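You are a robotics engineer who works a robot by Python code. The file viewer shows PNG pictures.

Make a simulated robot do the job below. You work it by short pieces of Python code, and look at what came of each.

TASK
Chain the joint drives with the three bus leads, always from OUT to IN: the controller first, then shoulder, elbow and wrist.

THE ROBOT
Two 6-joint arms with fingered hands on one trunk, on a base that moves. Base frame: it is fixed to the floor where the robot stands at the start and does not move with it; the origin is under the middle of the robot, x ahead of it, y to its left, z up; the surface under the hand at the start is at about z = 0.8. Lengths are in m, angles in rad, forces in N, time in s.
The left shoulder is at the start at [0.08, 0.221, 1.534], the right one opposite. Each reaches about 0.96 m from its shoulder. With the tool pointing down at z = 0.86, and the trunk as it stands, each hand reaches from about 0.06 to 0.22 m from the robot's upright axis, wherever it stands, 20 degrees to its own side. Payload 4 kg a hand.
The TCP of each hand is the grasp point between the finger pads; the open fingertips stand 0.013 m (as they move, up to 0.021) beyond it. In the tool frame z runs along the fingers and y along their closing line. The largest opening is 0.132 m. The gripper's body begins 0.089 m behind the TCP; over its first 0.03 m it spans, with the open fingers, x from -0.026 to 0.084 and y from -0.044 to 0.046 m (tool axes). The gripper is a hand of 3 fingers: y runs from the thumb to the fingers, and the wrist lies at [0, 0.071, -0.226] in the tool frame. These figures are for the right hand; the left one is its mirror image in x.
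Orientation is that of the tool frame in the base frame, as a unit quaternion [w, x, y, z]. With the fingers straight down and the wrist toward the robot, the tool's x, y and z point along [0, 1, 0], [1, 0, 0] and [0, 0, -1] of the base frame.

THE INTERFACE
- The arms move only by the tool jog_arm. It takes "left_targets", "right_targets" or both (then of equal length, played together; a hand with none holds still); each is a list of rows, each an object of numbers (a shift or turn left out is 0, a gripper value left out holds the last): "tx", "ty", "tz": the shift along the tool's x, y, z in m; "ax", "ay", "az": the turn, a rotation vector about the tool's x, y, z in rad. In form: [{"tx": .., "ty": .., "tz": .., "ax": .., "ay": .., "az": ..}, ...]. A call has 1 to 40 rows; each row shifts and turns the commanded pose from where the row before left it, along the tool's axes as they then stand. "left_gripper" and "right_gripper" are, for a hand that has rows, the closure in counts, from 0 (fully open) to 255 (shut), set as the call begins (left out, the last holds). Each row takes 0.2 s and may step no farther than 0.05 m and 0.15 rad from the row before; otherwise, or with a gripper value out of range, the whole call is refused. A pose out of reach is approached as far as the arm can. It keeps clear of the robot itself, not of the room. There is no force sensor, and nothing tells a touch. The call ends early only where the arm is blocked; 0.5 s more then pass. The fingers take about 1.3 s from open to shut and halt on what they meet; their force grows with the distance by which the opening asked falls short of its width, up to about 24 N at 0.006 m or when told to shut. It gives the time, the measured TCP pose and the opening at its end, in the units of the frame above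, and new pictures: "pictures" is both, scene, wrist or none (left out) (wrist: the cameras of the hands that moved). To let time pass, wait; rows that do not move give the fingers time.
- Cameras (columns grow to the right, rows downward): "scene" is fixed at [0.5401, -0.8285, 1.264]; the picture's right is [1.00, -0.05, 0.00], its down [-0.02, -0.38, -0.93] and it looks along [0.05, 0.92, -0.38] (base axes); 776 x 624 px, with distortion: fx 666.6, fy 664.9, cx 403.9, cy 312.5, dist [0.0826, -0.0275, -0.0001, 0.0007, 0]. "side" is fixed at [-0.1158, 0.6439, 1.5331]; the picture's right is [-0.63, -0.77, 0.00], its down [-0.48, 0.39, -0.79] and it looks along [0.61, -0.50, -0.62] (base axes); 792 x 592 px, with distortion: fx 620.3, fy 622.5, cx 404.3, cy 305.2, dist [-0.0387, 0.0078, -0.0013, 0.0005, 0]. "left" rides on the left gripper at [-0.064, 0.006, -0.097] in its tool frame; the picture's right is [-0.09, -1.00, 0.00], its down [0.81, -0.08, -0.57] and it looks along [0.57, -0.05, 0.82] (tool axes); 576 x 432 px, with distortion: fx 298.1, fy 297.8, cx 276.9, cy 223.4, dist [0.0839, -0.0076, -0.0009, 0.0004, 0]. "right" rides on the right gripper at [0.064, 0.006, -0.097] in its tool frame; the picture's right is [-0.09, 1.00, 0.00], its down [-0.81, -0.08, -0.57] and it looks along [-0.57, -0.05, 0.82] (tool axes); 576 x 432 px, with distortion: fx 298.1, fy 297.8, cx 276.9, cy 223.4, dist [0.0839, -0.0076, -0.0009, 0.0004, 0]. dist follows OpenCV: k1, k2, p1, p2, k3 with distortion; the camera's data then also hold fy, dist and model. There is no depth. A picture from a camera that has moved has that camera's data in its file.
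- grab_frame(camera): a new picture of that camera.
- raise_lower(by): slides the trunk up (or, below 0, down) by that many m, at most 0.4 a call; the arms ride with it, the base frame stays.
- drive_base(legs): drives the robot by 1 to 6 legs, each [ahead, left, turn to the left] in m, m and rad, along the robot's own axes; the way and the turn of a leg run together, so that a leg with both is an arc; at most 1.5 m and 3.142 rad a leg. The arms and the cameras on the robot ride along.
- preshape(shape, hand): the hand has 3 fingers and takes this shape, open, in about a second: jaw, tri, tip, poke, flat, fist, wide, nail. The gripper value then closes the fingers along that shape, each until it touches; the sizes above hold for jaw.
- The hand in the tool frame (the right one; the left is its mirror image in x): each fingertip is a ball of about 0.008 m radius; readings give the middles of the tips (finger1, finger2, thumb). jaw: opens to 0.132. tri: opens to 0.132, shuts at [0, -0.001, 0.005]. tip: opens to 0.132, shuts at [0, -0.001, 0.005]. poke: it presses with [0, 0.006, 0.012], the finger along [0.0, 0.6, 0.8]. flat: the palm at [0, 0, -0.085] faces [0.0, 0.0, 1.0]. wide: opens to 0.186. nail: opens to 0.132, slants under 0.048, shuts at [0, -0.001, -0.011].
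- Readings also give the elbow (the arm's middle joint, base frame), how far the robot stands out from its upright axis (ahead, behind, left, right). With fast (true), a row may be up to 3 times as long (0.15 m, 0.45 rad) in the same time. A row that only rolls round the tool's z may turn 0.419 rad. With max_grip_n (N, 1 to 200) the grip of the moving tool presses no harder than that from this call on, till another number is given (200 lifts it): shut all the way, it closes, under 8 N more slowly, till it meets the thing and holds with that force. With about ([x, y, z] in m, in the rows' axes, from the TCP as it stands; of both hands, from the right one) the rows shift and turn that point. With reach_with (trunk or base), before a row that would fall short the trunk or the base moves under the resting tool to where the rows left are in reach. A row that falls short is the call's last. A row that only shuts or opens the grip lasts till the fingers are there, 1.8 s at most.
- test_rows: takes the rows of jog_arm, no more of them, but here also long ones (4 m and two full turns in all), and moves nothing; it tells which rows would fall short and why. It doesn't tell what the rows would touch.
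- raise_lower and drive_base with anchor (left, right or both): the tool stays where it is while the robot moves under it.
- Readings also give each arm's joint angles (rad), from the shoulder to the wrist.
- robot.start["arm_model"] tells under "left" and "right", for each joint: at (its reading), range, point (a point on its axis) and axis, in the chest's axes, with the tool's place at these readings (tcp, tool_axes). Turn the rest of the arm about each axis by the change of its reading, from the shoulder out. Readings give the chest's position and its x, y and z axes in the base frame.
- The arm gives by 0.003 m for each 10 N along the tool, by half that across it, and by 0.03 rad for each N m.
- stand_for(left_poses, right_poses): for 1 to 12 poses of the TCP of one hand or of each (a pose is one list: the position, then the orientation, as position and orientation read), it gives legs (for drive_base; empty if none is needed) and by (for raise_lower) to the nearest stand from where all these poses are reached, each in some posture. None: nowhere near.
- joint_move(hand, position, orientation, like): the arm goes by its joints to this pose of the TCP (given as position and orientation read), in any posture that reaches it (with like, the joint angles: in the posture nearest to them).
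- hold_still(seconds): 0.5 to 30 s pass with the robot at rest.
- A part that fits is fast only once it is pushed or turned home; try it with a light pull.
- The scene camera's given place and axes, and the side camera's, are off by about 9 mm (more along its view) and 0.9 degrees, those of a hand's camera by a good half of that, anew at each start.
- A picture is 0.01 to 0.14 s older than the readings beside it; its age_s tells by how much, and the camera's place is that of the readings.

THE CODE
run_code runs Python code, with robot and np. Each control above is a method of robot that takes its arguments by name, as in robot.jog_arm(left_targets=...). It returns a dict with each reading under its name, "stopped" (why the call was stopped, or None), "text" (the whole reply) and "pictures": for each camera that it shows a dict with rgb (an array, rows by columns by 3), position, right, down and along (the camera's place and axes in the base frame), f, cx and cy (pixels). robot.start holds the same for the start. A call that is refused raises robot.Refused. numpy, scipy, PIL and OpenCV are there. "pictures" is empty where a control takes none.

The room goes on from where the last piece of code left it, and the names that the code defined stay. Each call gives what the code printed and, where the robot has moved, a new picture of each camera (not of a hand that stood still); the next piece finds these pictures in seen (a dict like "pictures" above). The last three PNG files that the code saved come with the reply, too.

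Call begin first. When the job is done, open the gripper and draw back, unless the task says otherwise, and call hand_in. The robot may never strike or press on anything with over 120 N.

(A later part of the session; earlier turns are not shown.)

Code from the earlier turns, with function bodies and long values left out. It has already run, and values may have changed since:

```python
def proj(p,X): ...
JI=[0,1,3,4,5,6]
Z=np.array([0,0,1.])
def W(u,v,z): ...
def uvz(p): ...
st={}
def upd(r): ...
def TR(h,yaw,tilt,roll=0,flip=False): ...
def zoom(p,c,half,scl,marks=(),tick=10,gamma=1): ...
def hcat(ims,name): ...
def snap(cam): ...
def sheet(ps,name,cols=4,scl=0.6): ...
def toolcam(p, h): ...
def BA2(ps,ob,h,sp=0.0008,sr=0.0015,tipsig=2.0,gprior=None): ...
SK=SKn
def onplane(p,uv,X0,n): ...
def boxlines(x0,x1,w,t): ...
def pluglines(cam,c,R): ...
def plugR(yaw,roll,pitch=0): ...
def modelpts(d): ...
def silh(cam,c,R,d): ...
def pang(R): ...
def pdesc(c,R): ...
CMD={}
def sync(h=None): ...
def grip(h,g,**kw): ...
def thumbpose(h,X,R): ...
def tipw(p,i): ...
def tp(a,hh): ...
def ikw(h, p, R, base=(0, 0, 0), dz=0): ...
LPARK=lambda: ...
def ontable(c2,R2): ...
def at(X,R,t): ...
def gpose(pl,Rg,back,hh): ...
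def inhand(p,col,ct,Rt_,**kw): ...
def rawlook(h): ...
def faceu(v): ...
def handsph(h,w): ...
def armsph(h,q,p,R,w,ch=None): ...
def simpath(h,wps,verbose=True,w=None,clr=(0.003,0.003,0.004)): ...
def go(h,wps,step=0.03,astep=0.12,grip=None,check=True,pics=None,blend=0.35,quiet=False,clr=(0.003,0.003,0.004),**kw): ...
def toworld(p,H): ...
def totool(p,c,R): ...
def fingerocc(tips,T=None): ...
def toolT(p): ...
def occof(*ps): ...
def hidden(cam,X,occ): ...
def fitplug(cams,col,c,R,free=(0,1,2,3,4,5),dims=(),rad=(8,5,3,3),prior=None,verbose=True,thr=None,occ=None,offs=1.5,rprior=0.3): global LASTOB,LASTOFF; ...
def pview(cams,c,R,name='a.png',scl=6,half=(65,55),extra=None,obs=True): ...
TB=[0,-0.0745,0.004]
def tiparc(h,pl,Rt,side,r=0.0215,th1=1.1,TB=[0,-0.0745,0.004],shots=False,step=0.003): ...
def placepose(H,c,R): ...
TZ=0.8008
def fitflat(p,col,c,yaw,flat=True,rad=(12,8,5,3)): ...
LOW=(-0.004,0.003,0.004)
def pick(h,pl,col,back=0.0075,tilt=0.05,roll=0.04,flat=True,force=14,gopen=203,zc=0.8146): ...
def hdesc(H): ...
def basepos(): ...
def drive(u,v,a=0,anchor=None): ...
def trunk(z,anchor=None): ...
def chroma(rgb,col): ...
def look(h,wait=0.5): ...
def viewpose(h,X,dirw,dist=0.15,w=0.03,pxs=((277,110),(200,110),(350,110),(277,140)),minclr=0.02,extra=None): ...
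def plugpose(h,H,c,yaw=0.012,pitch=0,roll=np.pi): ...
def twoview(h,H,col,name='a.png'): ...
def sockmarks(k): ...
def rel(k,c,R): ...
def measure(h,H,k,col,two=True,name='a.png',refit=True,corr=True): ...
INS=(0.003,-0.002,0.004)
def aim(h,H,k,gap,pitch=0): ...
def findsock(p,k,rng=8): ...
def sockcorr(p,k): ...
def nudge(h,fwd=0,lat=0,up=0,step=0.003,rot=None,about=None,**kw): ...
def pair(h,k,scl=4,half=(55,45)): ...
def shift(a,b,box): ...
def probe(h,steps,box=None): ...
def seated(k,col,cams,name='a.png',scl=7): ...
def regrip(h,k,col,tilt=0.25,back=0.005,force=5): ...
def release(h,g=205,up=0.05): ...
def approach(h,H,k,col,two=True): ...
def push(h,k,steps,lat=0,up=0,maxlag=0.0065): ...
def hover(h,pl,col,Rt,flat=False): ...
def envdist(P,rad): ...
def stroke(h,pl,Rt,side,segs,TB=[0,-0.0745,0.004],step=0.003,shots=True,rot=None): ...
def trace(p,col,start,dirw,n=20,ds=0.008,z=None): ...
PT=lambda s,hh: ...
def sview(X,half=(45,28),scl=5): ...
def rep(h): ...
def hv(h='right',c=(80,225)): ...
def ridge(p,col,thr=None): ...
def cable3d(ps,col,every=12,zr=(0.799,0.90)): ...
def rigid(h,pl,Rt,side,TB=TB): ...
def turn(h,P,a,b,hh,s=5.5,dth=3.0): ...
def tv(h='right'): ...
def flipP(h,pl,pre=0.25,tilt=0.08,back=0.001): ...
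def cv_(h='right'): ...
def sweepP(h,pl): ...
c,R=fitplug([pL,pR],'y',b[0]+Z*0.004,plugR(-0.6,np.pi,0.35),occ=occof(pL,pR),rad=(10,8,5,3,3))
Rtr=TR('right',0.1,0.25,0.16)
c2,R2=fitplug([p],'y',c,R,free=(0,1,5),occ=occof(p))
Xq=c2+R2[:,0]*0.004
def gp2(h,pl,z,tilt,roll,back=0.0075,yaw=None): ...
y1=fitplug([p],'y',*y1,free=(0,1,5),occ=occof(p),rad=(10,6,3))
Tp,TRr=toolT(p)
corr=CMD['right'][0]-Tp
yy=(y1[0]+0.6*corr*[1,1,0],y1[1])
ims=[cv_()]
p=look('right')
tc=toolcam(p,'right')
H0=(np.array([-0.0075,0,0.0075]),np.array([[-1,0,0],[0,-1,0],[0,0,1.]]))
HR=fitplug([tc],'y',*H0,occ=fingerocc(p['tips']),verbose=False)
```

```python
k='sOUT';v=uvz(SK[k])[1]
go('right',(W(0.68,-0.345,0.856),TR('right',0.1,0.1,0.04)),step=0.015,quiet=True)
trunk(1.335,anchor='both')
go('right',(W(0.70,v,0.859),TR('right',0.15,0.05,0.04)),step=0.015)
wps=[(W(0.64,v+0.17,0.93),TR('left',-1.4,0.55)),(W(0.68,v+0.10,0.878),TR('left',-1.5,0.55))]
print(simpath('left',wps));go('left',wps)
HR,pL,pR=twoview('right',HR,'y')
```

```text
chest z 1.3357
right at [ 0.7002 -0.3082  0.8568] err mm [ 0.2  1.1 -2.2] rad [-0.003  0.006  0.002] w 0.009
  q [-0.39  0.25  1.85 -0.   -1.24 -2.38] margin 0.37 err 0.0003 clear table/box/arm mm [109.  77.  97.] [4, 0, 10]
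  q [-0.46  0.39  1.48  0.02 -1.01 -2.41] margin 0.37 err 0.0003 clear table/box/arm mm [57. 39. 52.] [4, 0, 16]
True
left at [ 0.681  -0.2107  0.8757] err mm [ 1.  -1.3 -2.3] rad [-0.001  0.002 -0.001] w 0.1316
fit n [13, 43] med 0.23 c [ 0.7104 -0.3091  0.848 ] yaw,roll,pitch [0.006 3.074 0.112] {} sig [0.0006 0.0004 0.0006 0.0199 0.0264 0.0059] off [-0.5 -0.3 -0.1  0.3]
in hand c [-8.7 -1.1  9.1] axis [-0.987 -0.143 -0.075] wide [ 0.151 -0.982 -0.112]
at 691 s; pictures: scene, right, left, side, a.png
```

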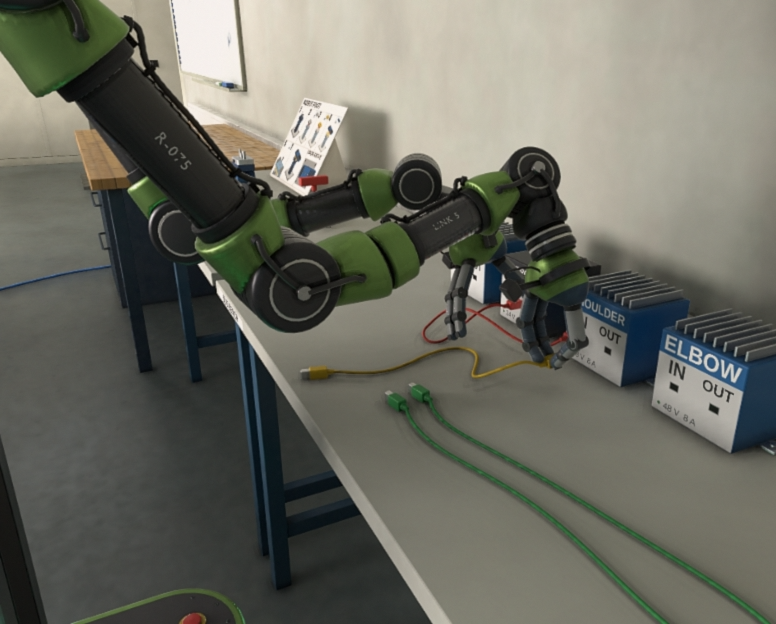

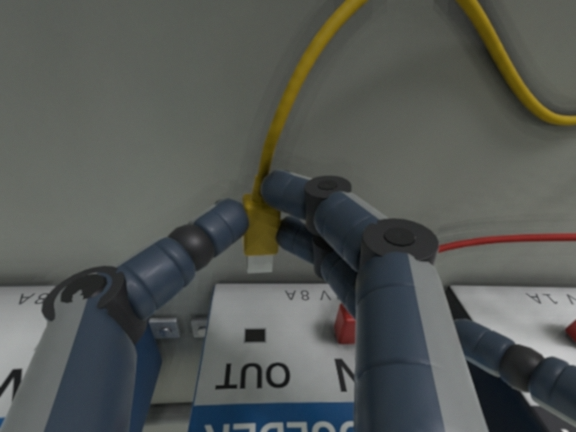

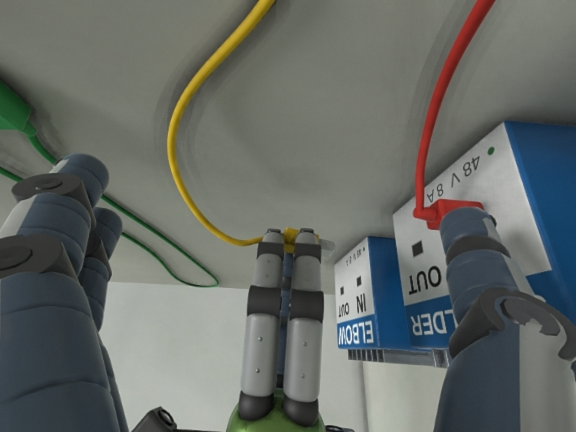

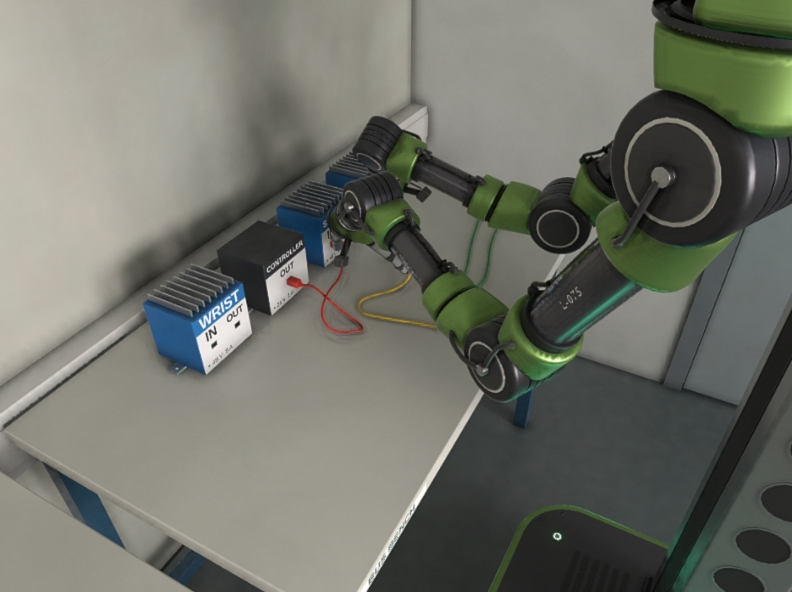

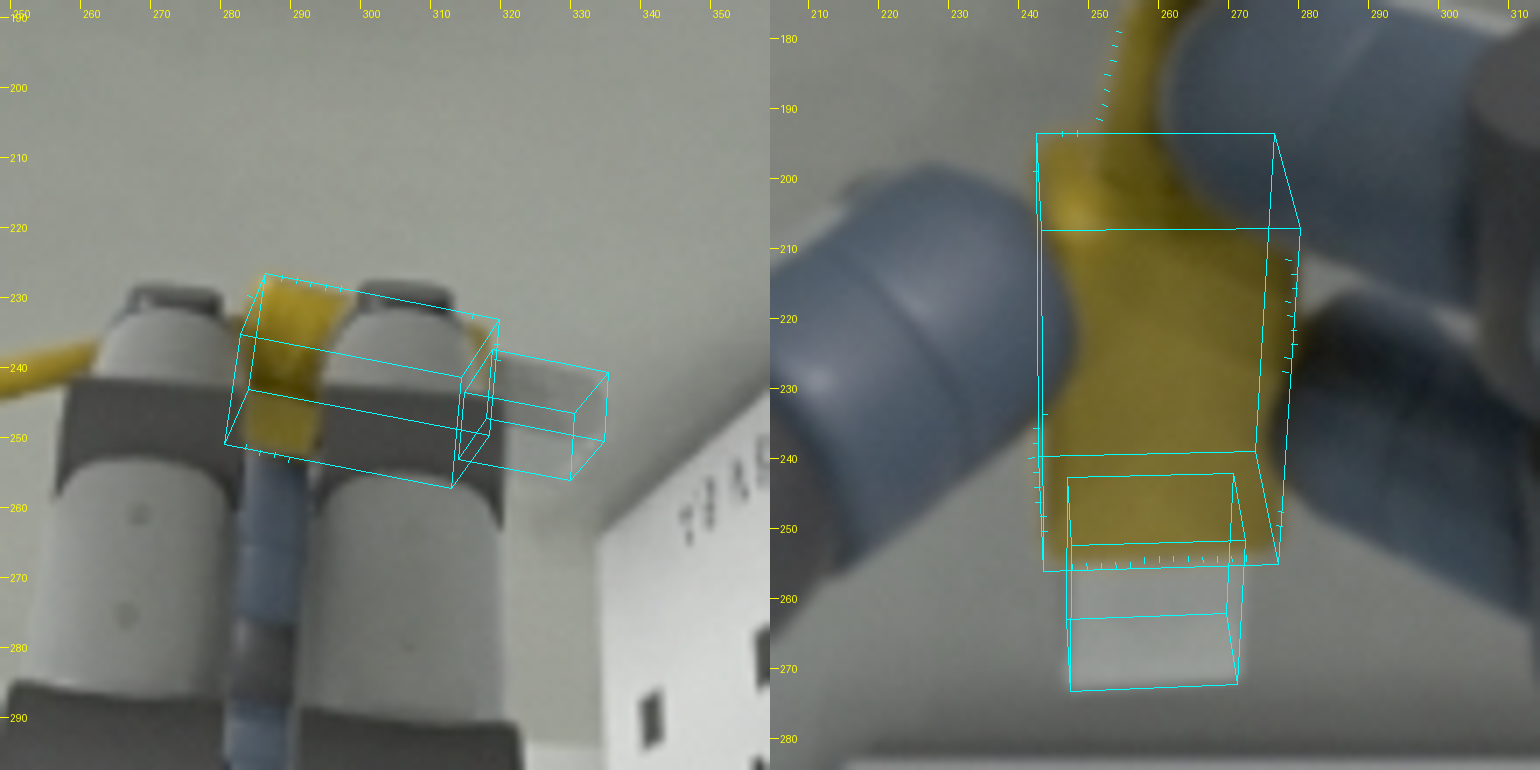

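```python
go('left',(W(0.66,v+0.125,0.885),TR('left',-1.5,0.55)),quiet=True)
for pt in (0,0.03,0.06):
    print(pt,simpath('right',[aim('right',HR,k,0.03,pt),aim('right',HR,k,0.0,pt),aim('right',HR,k,-0.014,pt)],clr=INS))
```

```text
q [-0.07  0.68  1.06 -0.59 -1.7  -1.78] margin 0.27 err 0.0000 clear table/box/arm mm [39. 37. 62.] [0, 12, 6]
  q [-0.07  0.8   0.84 -0.58 -1.62 -1.72] margin 0.27 err 0.0000 clear table/box/arm mm [39. 11. 67.] [0, 7, 6]
  q [-0.07  0.86  0.71 -0.58 -1.57 -1.69] margin 0.27 err 0.0000 clear table/box/arm mm [39. -3. 71.] [0, 7, 10]
0 False
  q [-0.07  0.65  1.1  -0.59 -1.69 -1.77] margin 0.28 err 0.0000 clear table/box/arm mm [38. 40. 62.] [0, 12, 6]
  q [-0.07  0.76  0.9  -0.58 -1.62 -1.72] margin 0.28 err 0.0000 clear table/box/arm mm [38. 13. 67.] [0, 7, 6]
  q [-0.07  0.83  0.78 -0.58 -1.57 -1.69] margin 0.28 err 0.0000 clear table/box/arm mm [38. -1. 70.] [0, 7, 10]
0.03 True
  q [-0.07  0.63  1.14 -0.59 -1.68 -1.76] margin 0.28 err 0.0000 clear table/box/arm mm [37. 42. 62.] [0, 12, 6]
  q [-0.07  0.73  0.95 -0.58 -1.61 -1.71] margin 0.28 err 0.0000 clear table/box/arm mm [37. 14. 66.] [0, 4, 6]
  q [-0.07  0.79  0.84 -0.58 -1.57 -1.69] margin 0.28 err 0.0000 clear table/box/arm mm [37.  0. 69.] [0, 4, 10]
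0.06 True
at 692 s; pictures: scene, left, side
```

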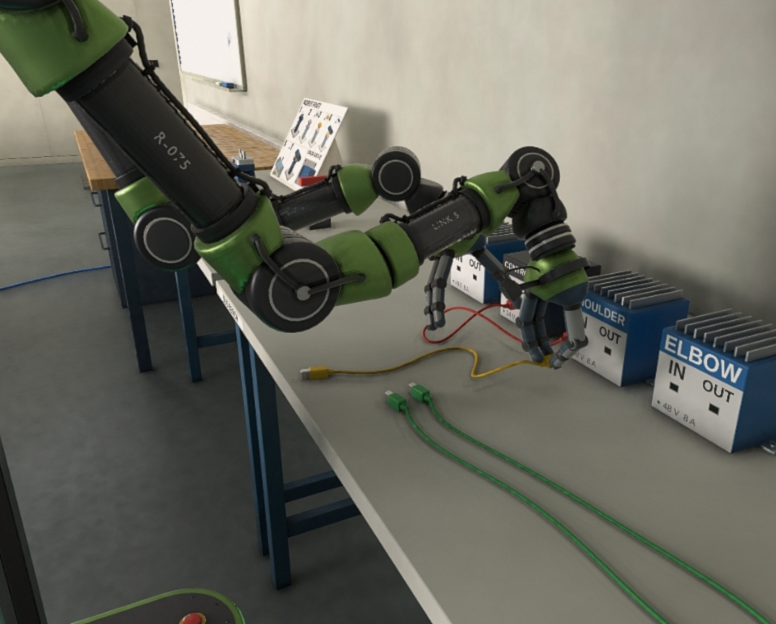

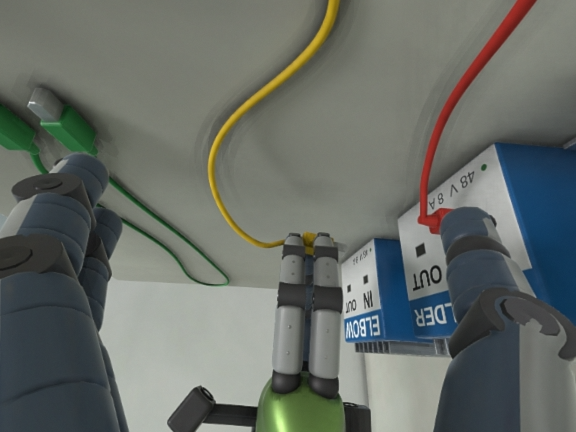

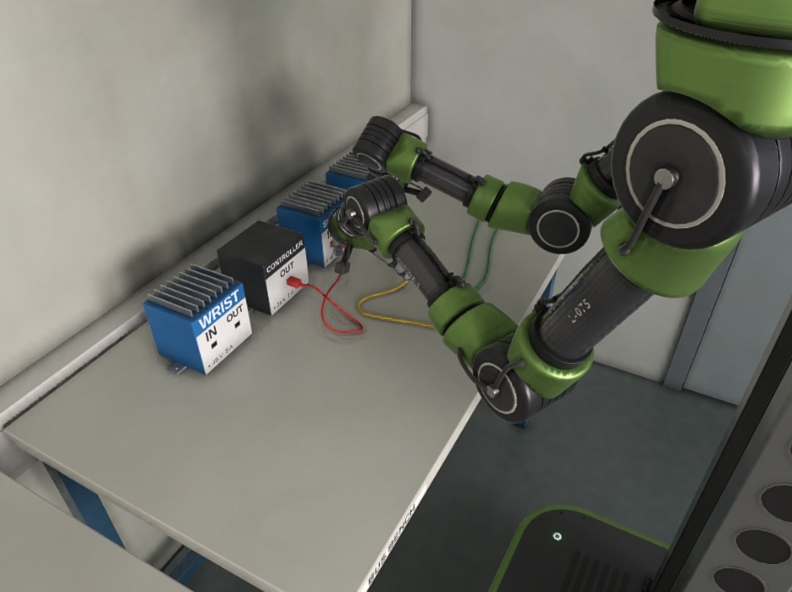

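```python
def approach(h,H,k,col,two=True,pitch=0):
    go(h,aim(h,H,k,0.03,pitch),step=0.015,clr=INS,quiet=True);go(h,aim(h,H,k,0.012,pitch),step=0.006,clr=INS,quiet=True)
    for i in range(4):
        d,a,H2=measure(h,H,k,col,two=two);dz=d[2]-pitch*0.006
        if i and abs(d[1])<0.0004 and abs(dz)<0.0005: break
        if i<3: nudge(h,-0.008-d[0],-d[1],-dz,quiet=True)
    return d,a
go('left',(W(0.675,v+0.11,0.882),TR('left',-1.5,0.55)),quiet=True)
d,a=approach('right',HR,k,'y',pitch=0.05)
```

```text
right cam shift mm [-0.   1.4  0.1] score 0.53
own cam: tip rel mm [-11.6  -0.   -2.6] yaw/roll/pitch [-0.005 -0.001  0.048]
left cam shift mm [-1.2 -0.8  0.1] score 0.59
refit: tip rel mm [-11.5   0.1  -2.1] yaw/roll/pitch [-0.002 -0.014  0.054] off [-0.8  1.2  0.1  0.1]
right cam shift mm [-1.1  1.2 -1. ] score 0.57
own cam: tip rel mm [-9.1 -0.1  0.7] yaw/roll/pitch [-0.004  0.     0.048]
left cam shift mm [-1.2 -0.8  0.1] score 0.60
refit: tip rel mm [-8.7  0.3  0.6] yaw/roll/pitch [0.008 0.    0.047] off [-0.3  0.7  0.2  0. ]
at 697 s; pictures: scene, right, left, side, a.png
```

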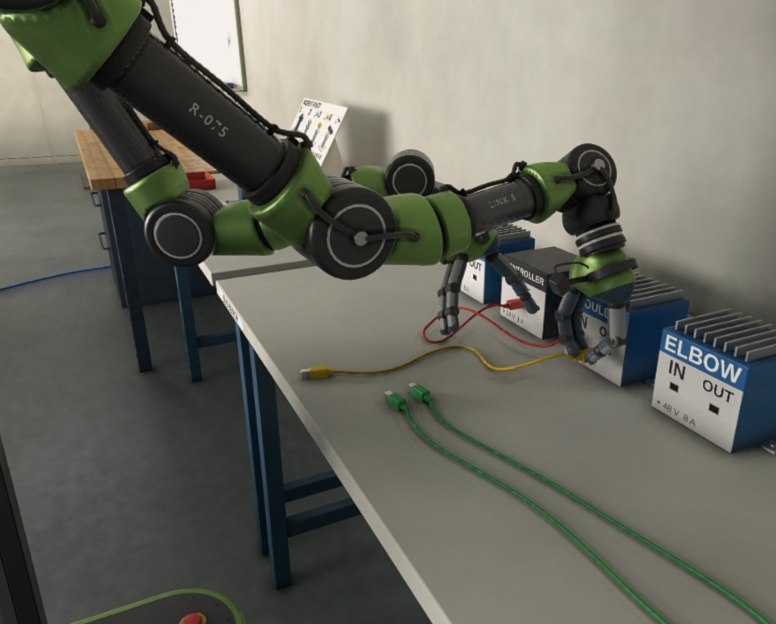

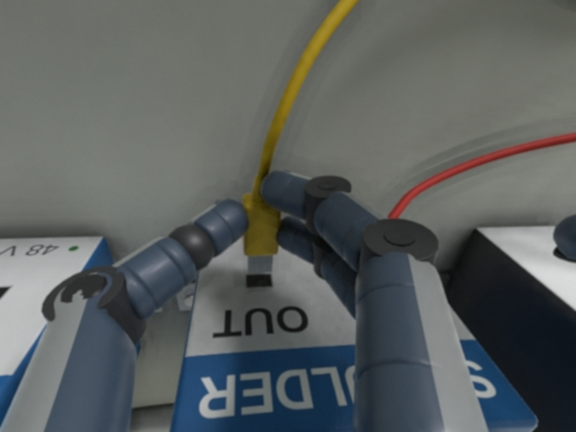

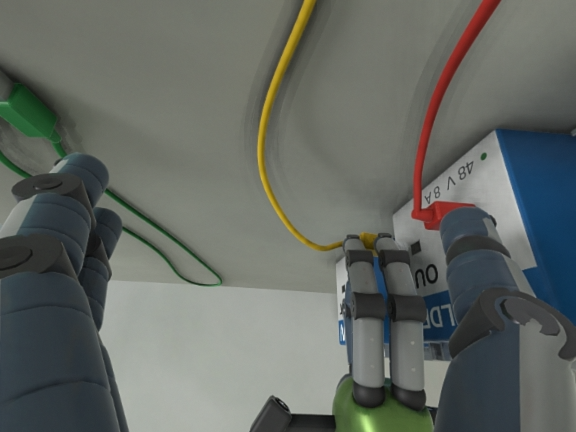

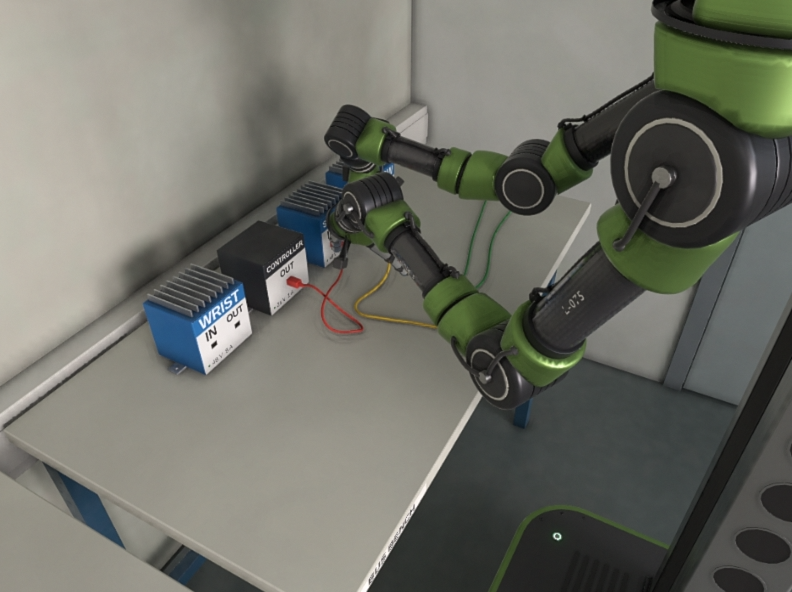

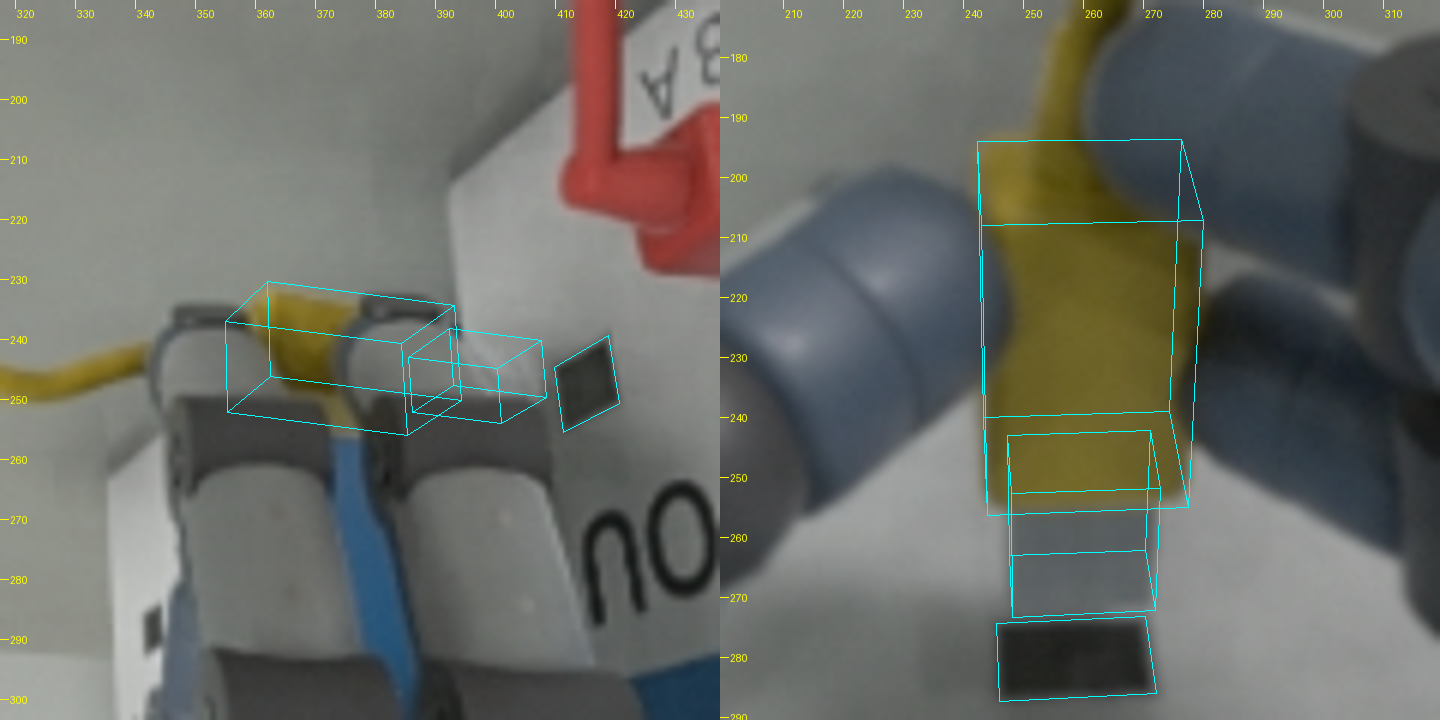

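```python
push('right',k,[0.0075,0.004,0.004,0.003,0.003,0.003,0.002],lat=-0.0002)
```

```text
cmd 7.5 moved 7.2 lag 0.3 lat -0.6 up 1.5 defl [ 0.     0.002 -0.003] w 0.009
cmd 11.5 moved 10.0 lag 1.5 lat 0.7 up -0.5 defl [ 0.     0.002 -0.003] w 0.009
cmd 15.5 moved 14.1 lag 1.4 lat -0.6 up -0.4 defl [ 0.001  0.007 -0.003] w 0.0087
cmd 18.5 moved 15.0 lag 3.5 lat -0.8 up 1.1 defl [ 0.001  0.009 -0.002] w 0.0087
cmd 21.5 moved 16.9 lag 4.6 lat 0.2 up 0.5 defl [ 0.002  0.011 -0.   ] w 0.0087
cmd 24.5 moved 18.9 lag 5.6 lat -0.4 up 0.6 defl [-0.     0.014 -0.   ] w 0.0087
cmd 26.5 moved 19.5 lag 7.0 lat -0.6 up 0.7 defl [-0.     0.014 -0.   ] w 0.0087
at 705 s; pictures: scene, right, side, a.png
```

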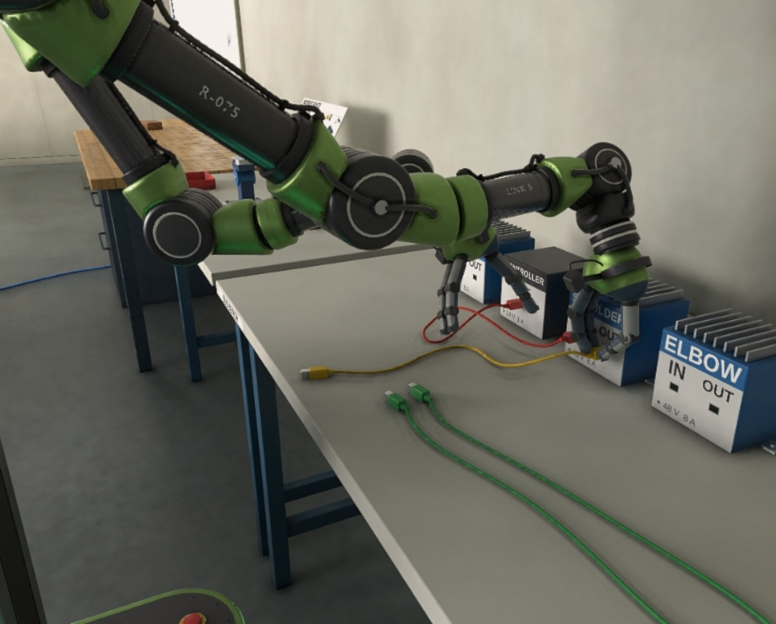

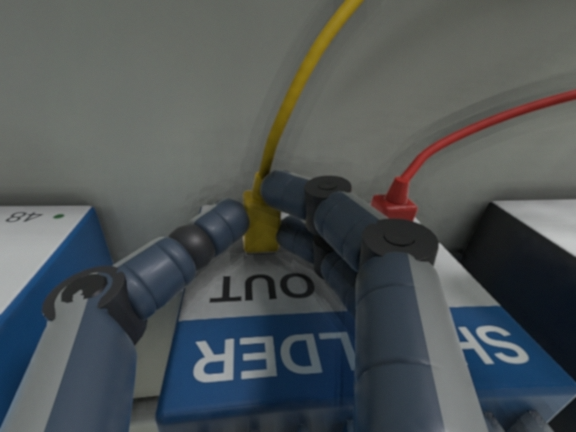

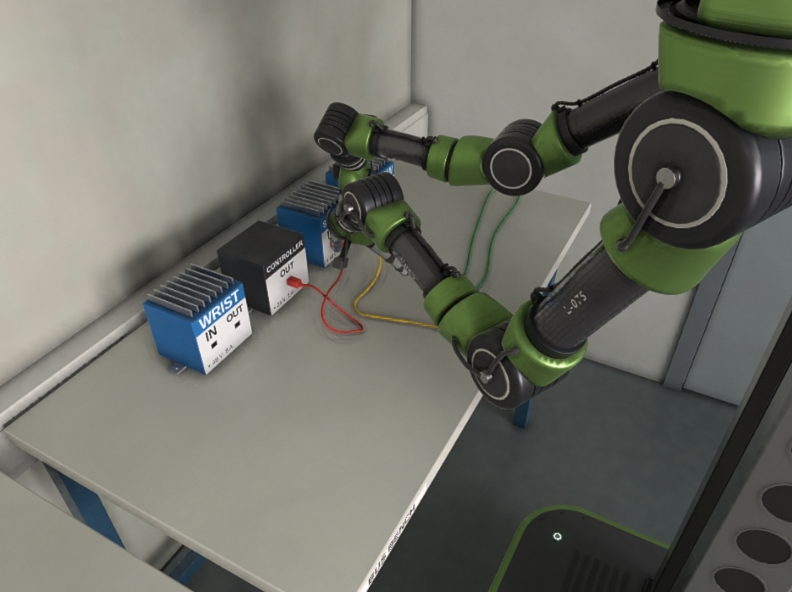

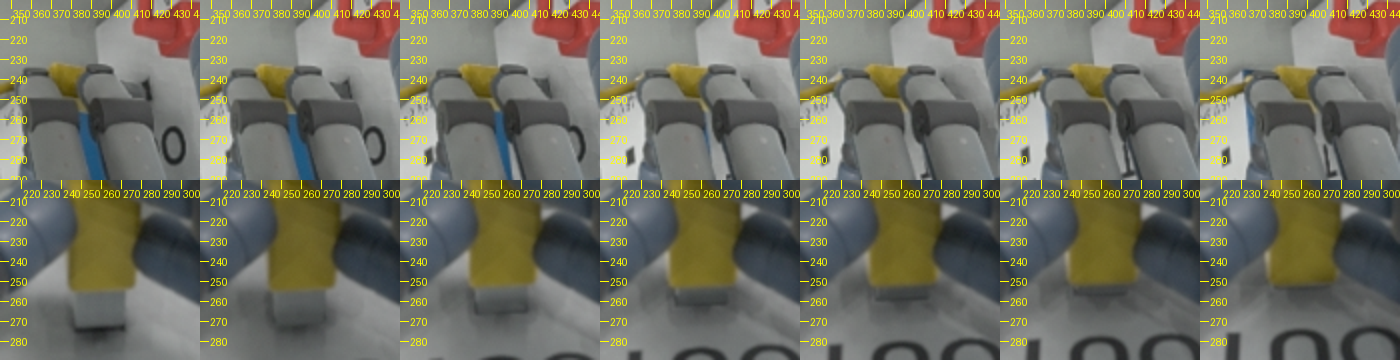

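```python
nudge('right',-0.004,step=0.002)
d,a,H2=measure('right',HR,k,'y',corr=False);hdesc(H2);hdesc(HR)
ps=snap('scene');pl_=snap('left')
hcat([zoom(ps,(605,315),(60,60),6,gamma=0.8),zoom(pl_,(410,320),(100,100),4,gamma=0.8)],'b.png')
```

```text
right at [ 0.7804 -0.3116  0.8544] err mm [-1.   0.3 -0.3] rad [-0.001  0.008 -0.001] w 0.0087
own cam: tip rel mm [12.9 -1.9  0.7] yaw/roll/pitch [-0.003  0.001  0.044]
refit: tip rel mm [12.6 -1.6 -1. ] yaw/roll/pitch [-0.001  0.009  0.041] off [-0.  -1.   0.   0.3]
in hand c [-8.4 -1.  10.7] axis [-0.987 -0.141 -0.072] wide [ 0.148 -0.983 -0.105]
in hand c [-8.7 -1.1  9.1] axis [-0.987 -0.143 -0.075] wide [ 0.151 -0.982 -0.112]
at 707 s; pictures: scene, side, a.png, b.png
```

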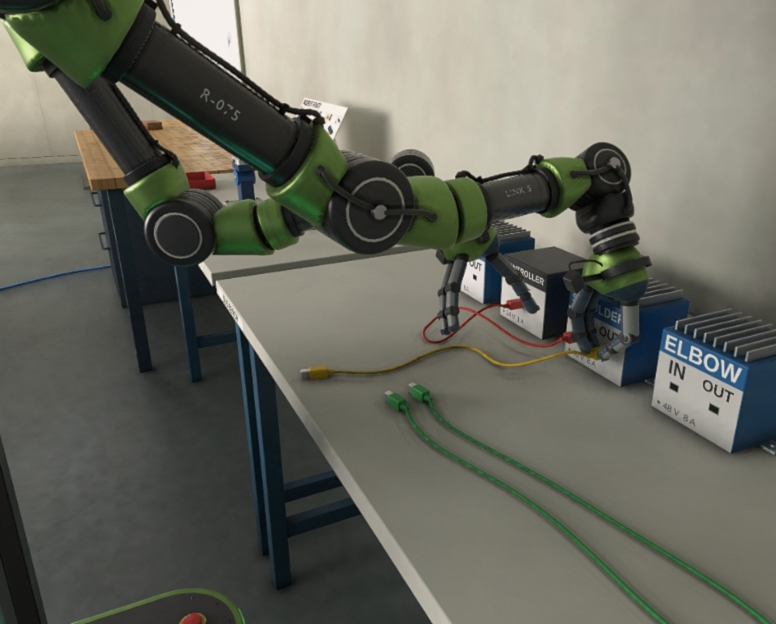

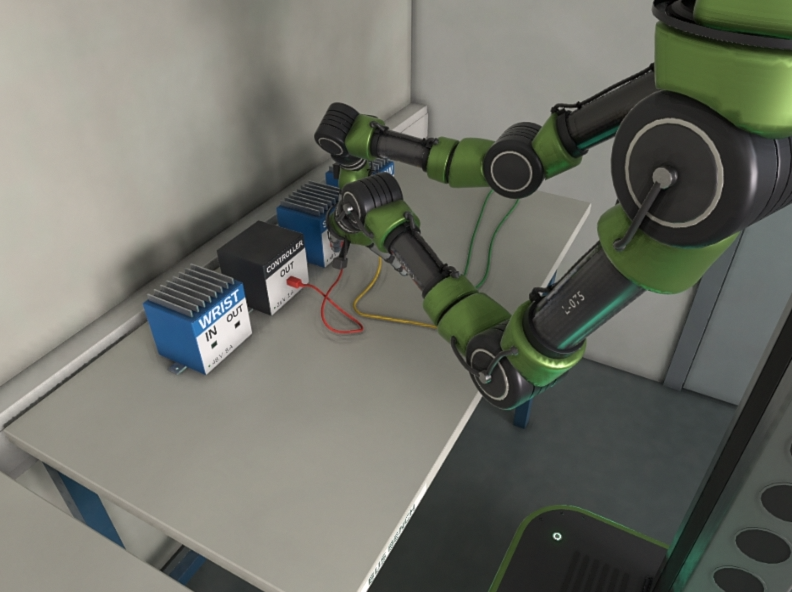

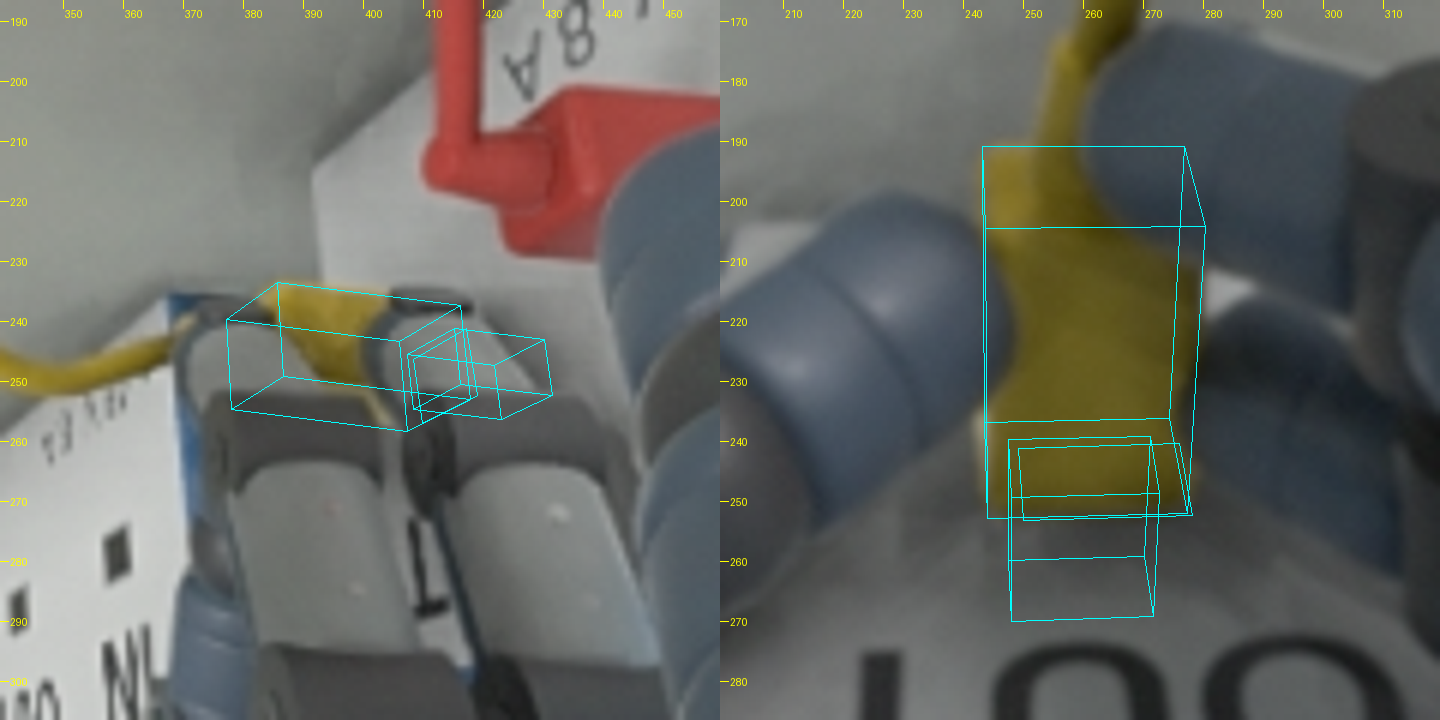

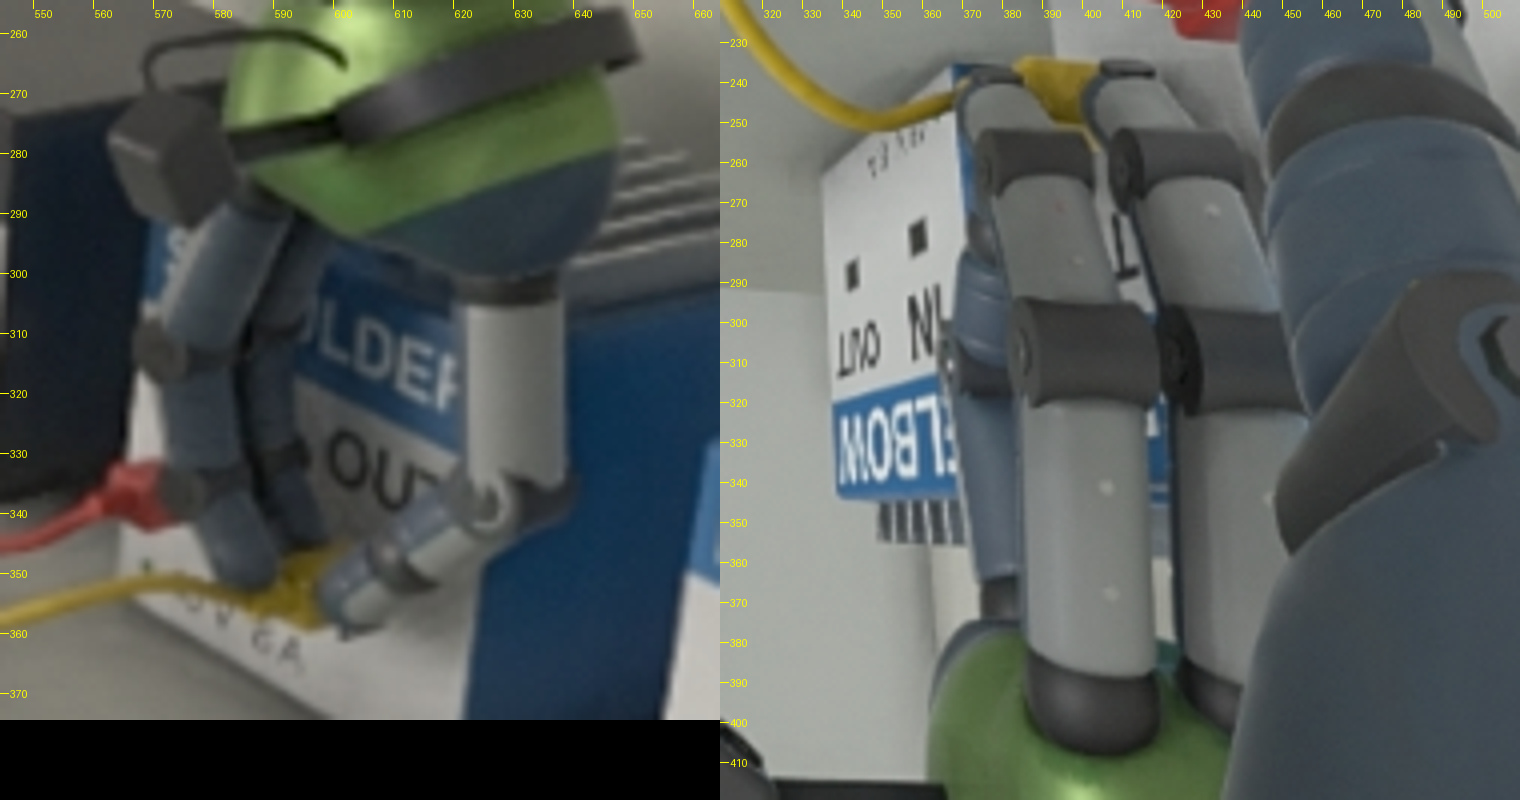

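```python
probe('right',[0.003,0.002,0.0015,-0.006,-0.003,-0.002,-0.001,0.004],box=(215,270,300,305))
```

```text
step 3.0  u 0.7806 lag 3.8 pitchdefl 0.010 panel px [ 0.   -0.25] plug px [0. 0.] w 0.0087
step 2.0  u 0.7825 lag 3.9 pitchdefl 0.009 panel px [ 0.  -1.5] plug px [ 0.25 -0.5 ] w 0.0087
step 1.5  u 0.7827 lag 5.3 pitchdefl 0.014 panel px [ 0.   -3.75] plug px [ 0.25 -1.5 ] w 0.0087
step -6.0  u 0.7832 lag -1.2 pitchdefl 0.006 panel px [-0.75 -3.  ] plug px [-0.25 -0.75] w 0.0087
step -3.0  u 0.7827 lag -3.7 pitchdefl -0.000 panel px [-0.75 -2.25] plug px [-0.5  -0.25] w 0.0086
step -2.0  u 0.7807 lag -3.8 pitchdefl -0.002 panel px [-0.75 -2.  ] plug px [-0.5  -0.25] w 0.009
step -1.0  u 0.7805 lag -4.6 pitchdefl -0.002 panel px [-1.   -1.75] plug px [-0.75  0.  ] w 0.009
step 4.0  u 0.7806 lag -0.7 pitchdefl 0.002 panel px [-0.75 -1.  ] plug px [-0.75  0.25] w 0.009
at 712 s; pictures: scene, side, a.png
```

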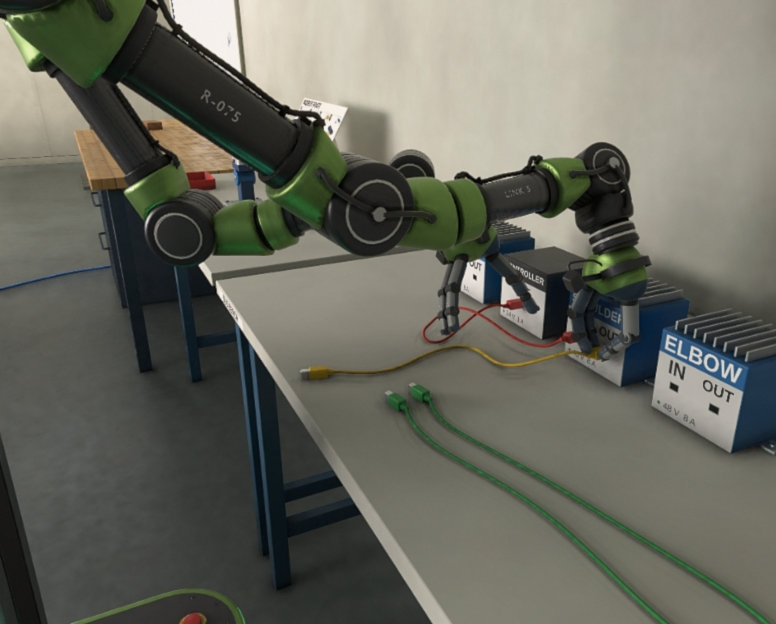

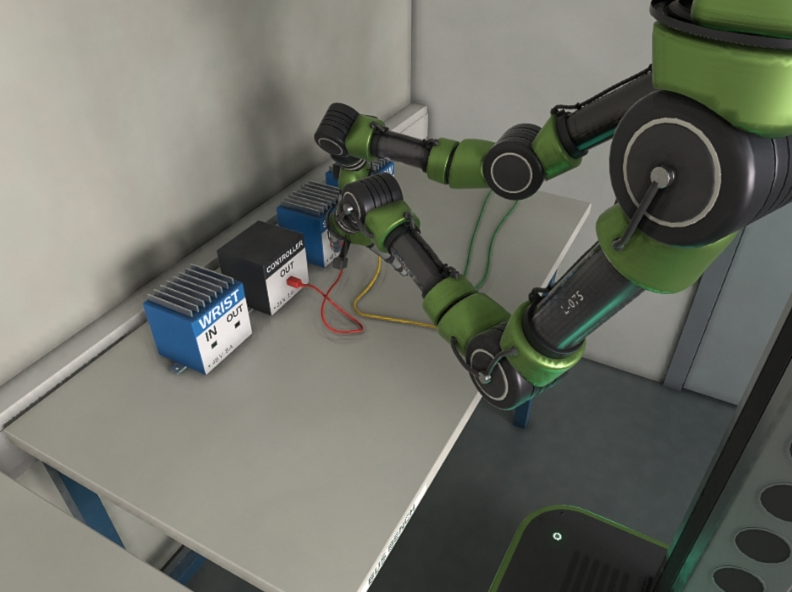

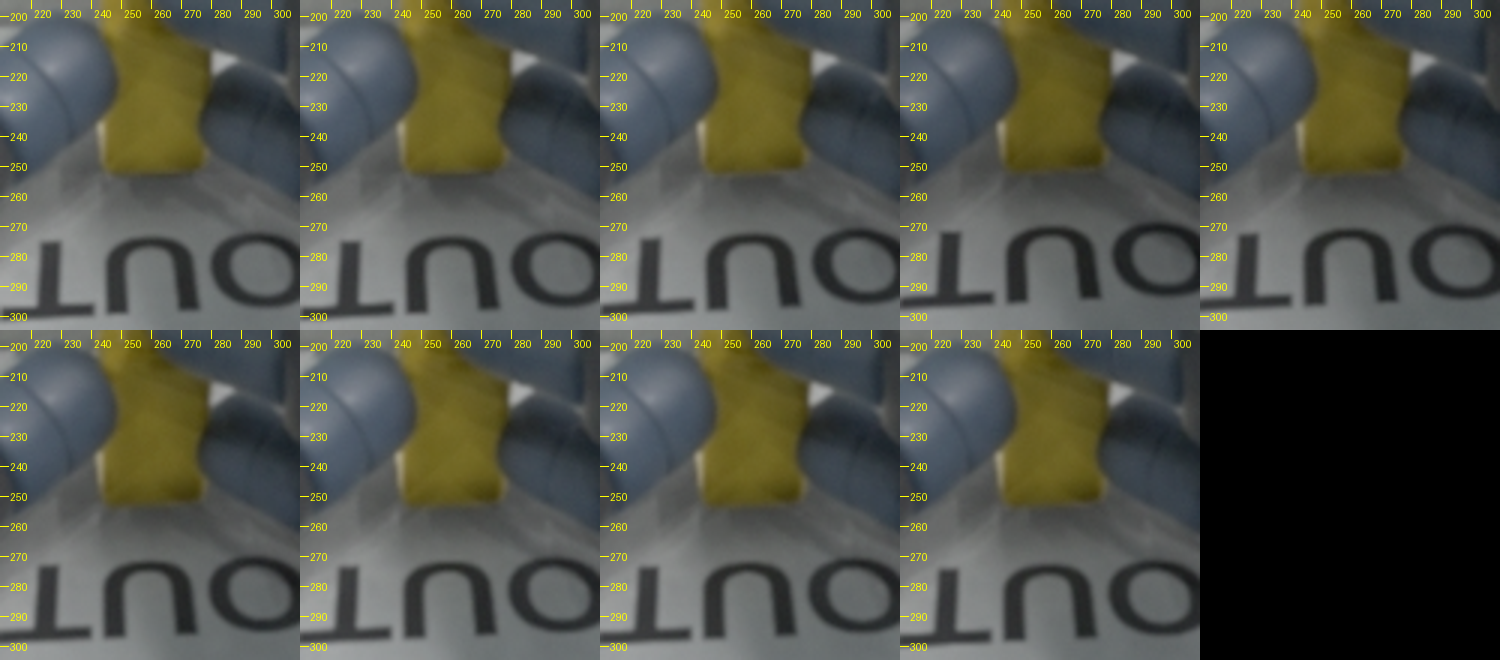

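```python
release('right',g=214)
go('right',(W(0.755,v-0.005,0.89),TR('right',0.05,0.15,0.04)),grip=170,quiet=True,clr=INS)
pR=look('right');pL=look('left',0);seated(k,'y',[pL,pR],'b.png');seated('sIN','r',[pL,pR],'c.png')
```

```text
grip 214 w 0.0224 [[0.0122, 0.0193, 0.005], [-0.0115, 0.0192, 0.0052], [-0.001, -0.0194, 0.0039]]
right at [ 0.7611 -0.312   0.9046] err mm [ 0.7  0.1 -0.1] rad [-0.002  0.002 -0.001] w 0.022
sOUT tip rel mm [15.2 -1.3 -2.6] ang [-0.012 -0.044  0.024]
sIN tip rel mm [13.4  0.5 -1.6] ang [-0.    -0.034 -0.009]
at 718 s; pictures: scene, right, side, b.png, c.png
```

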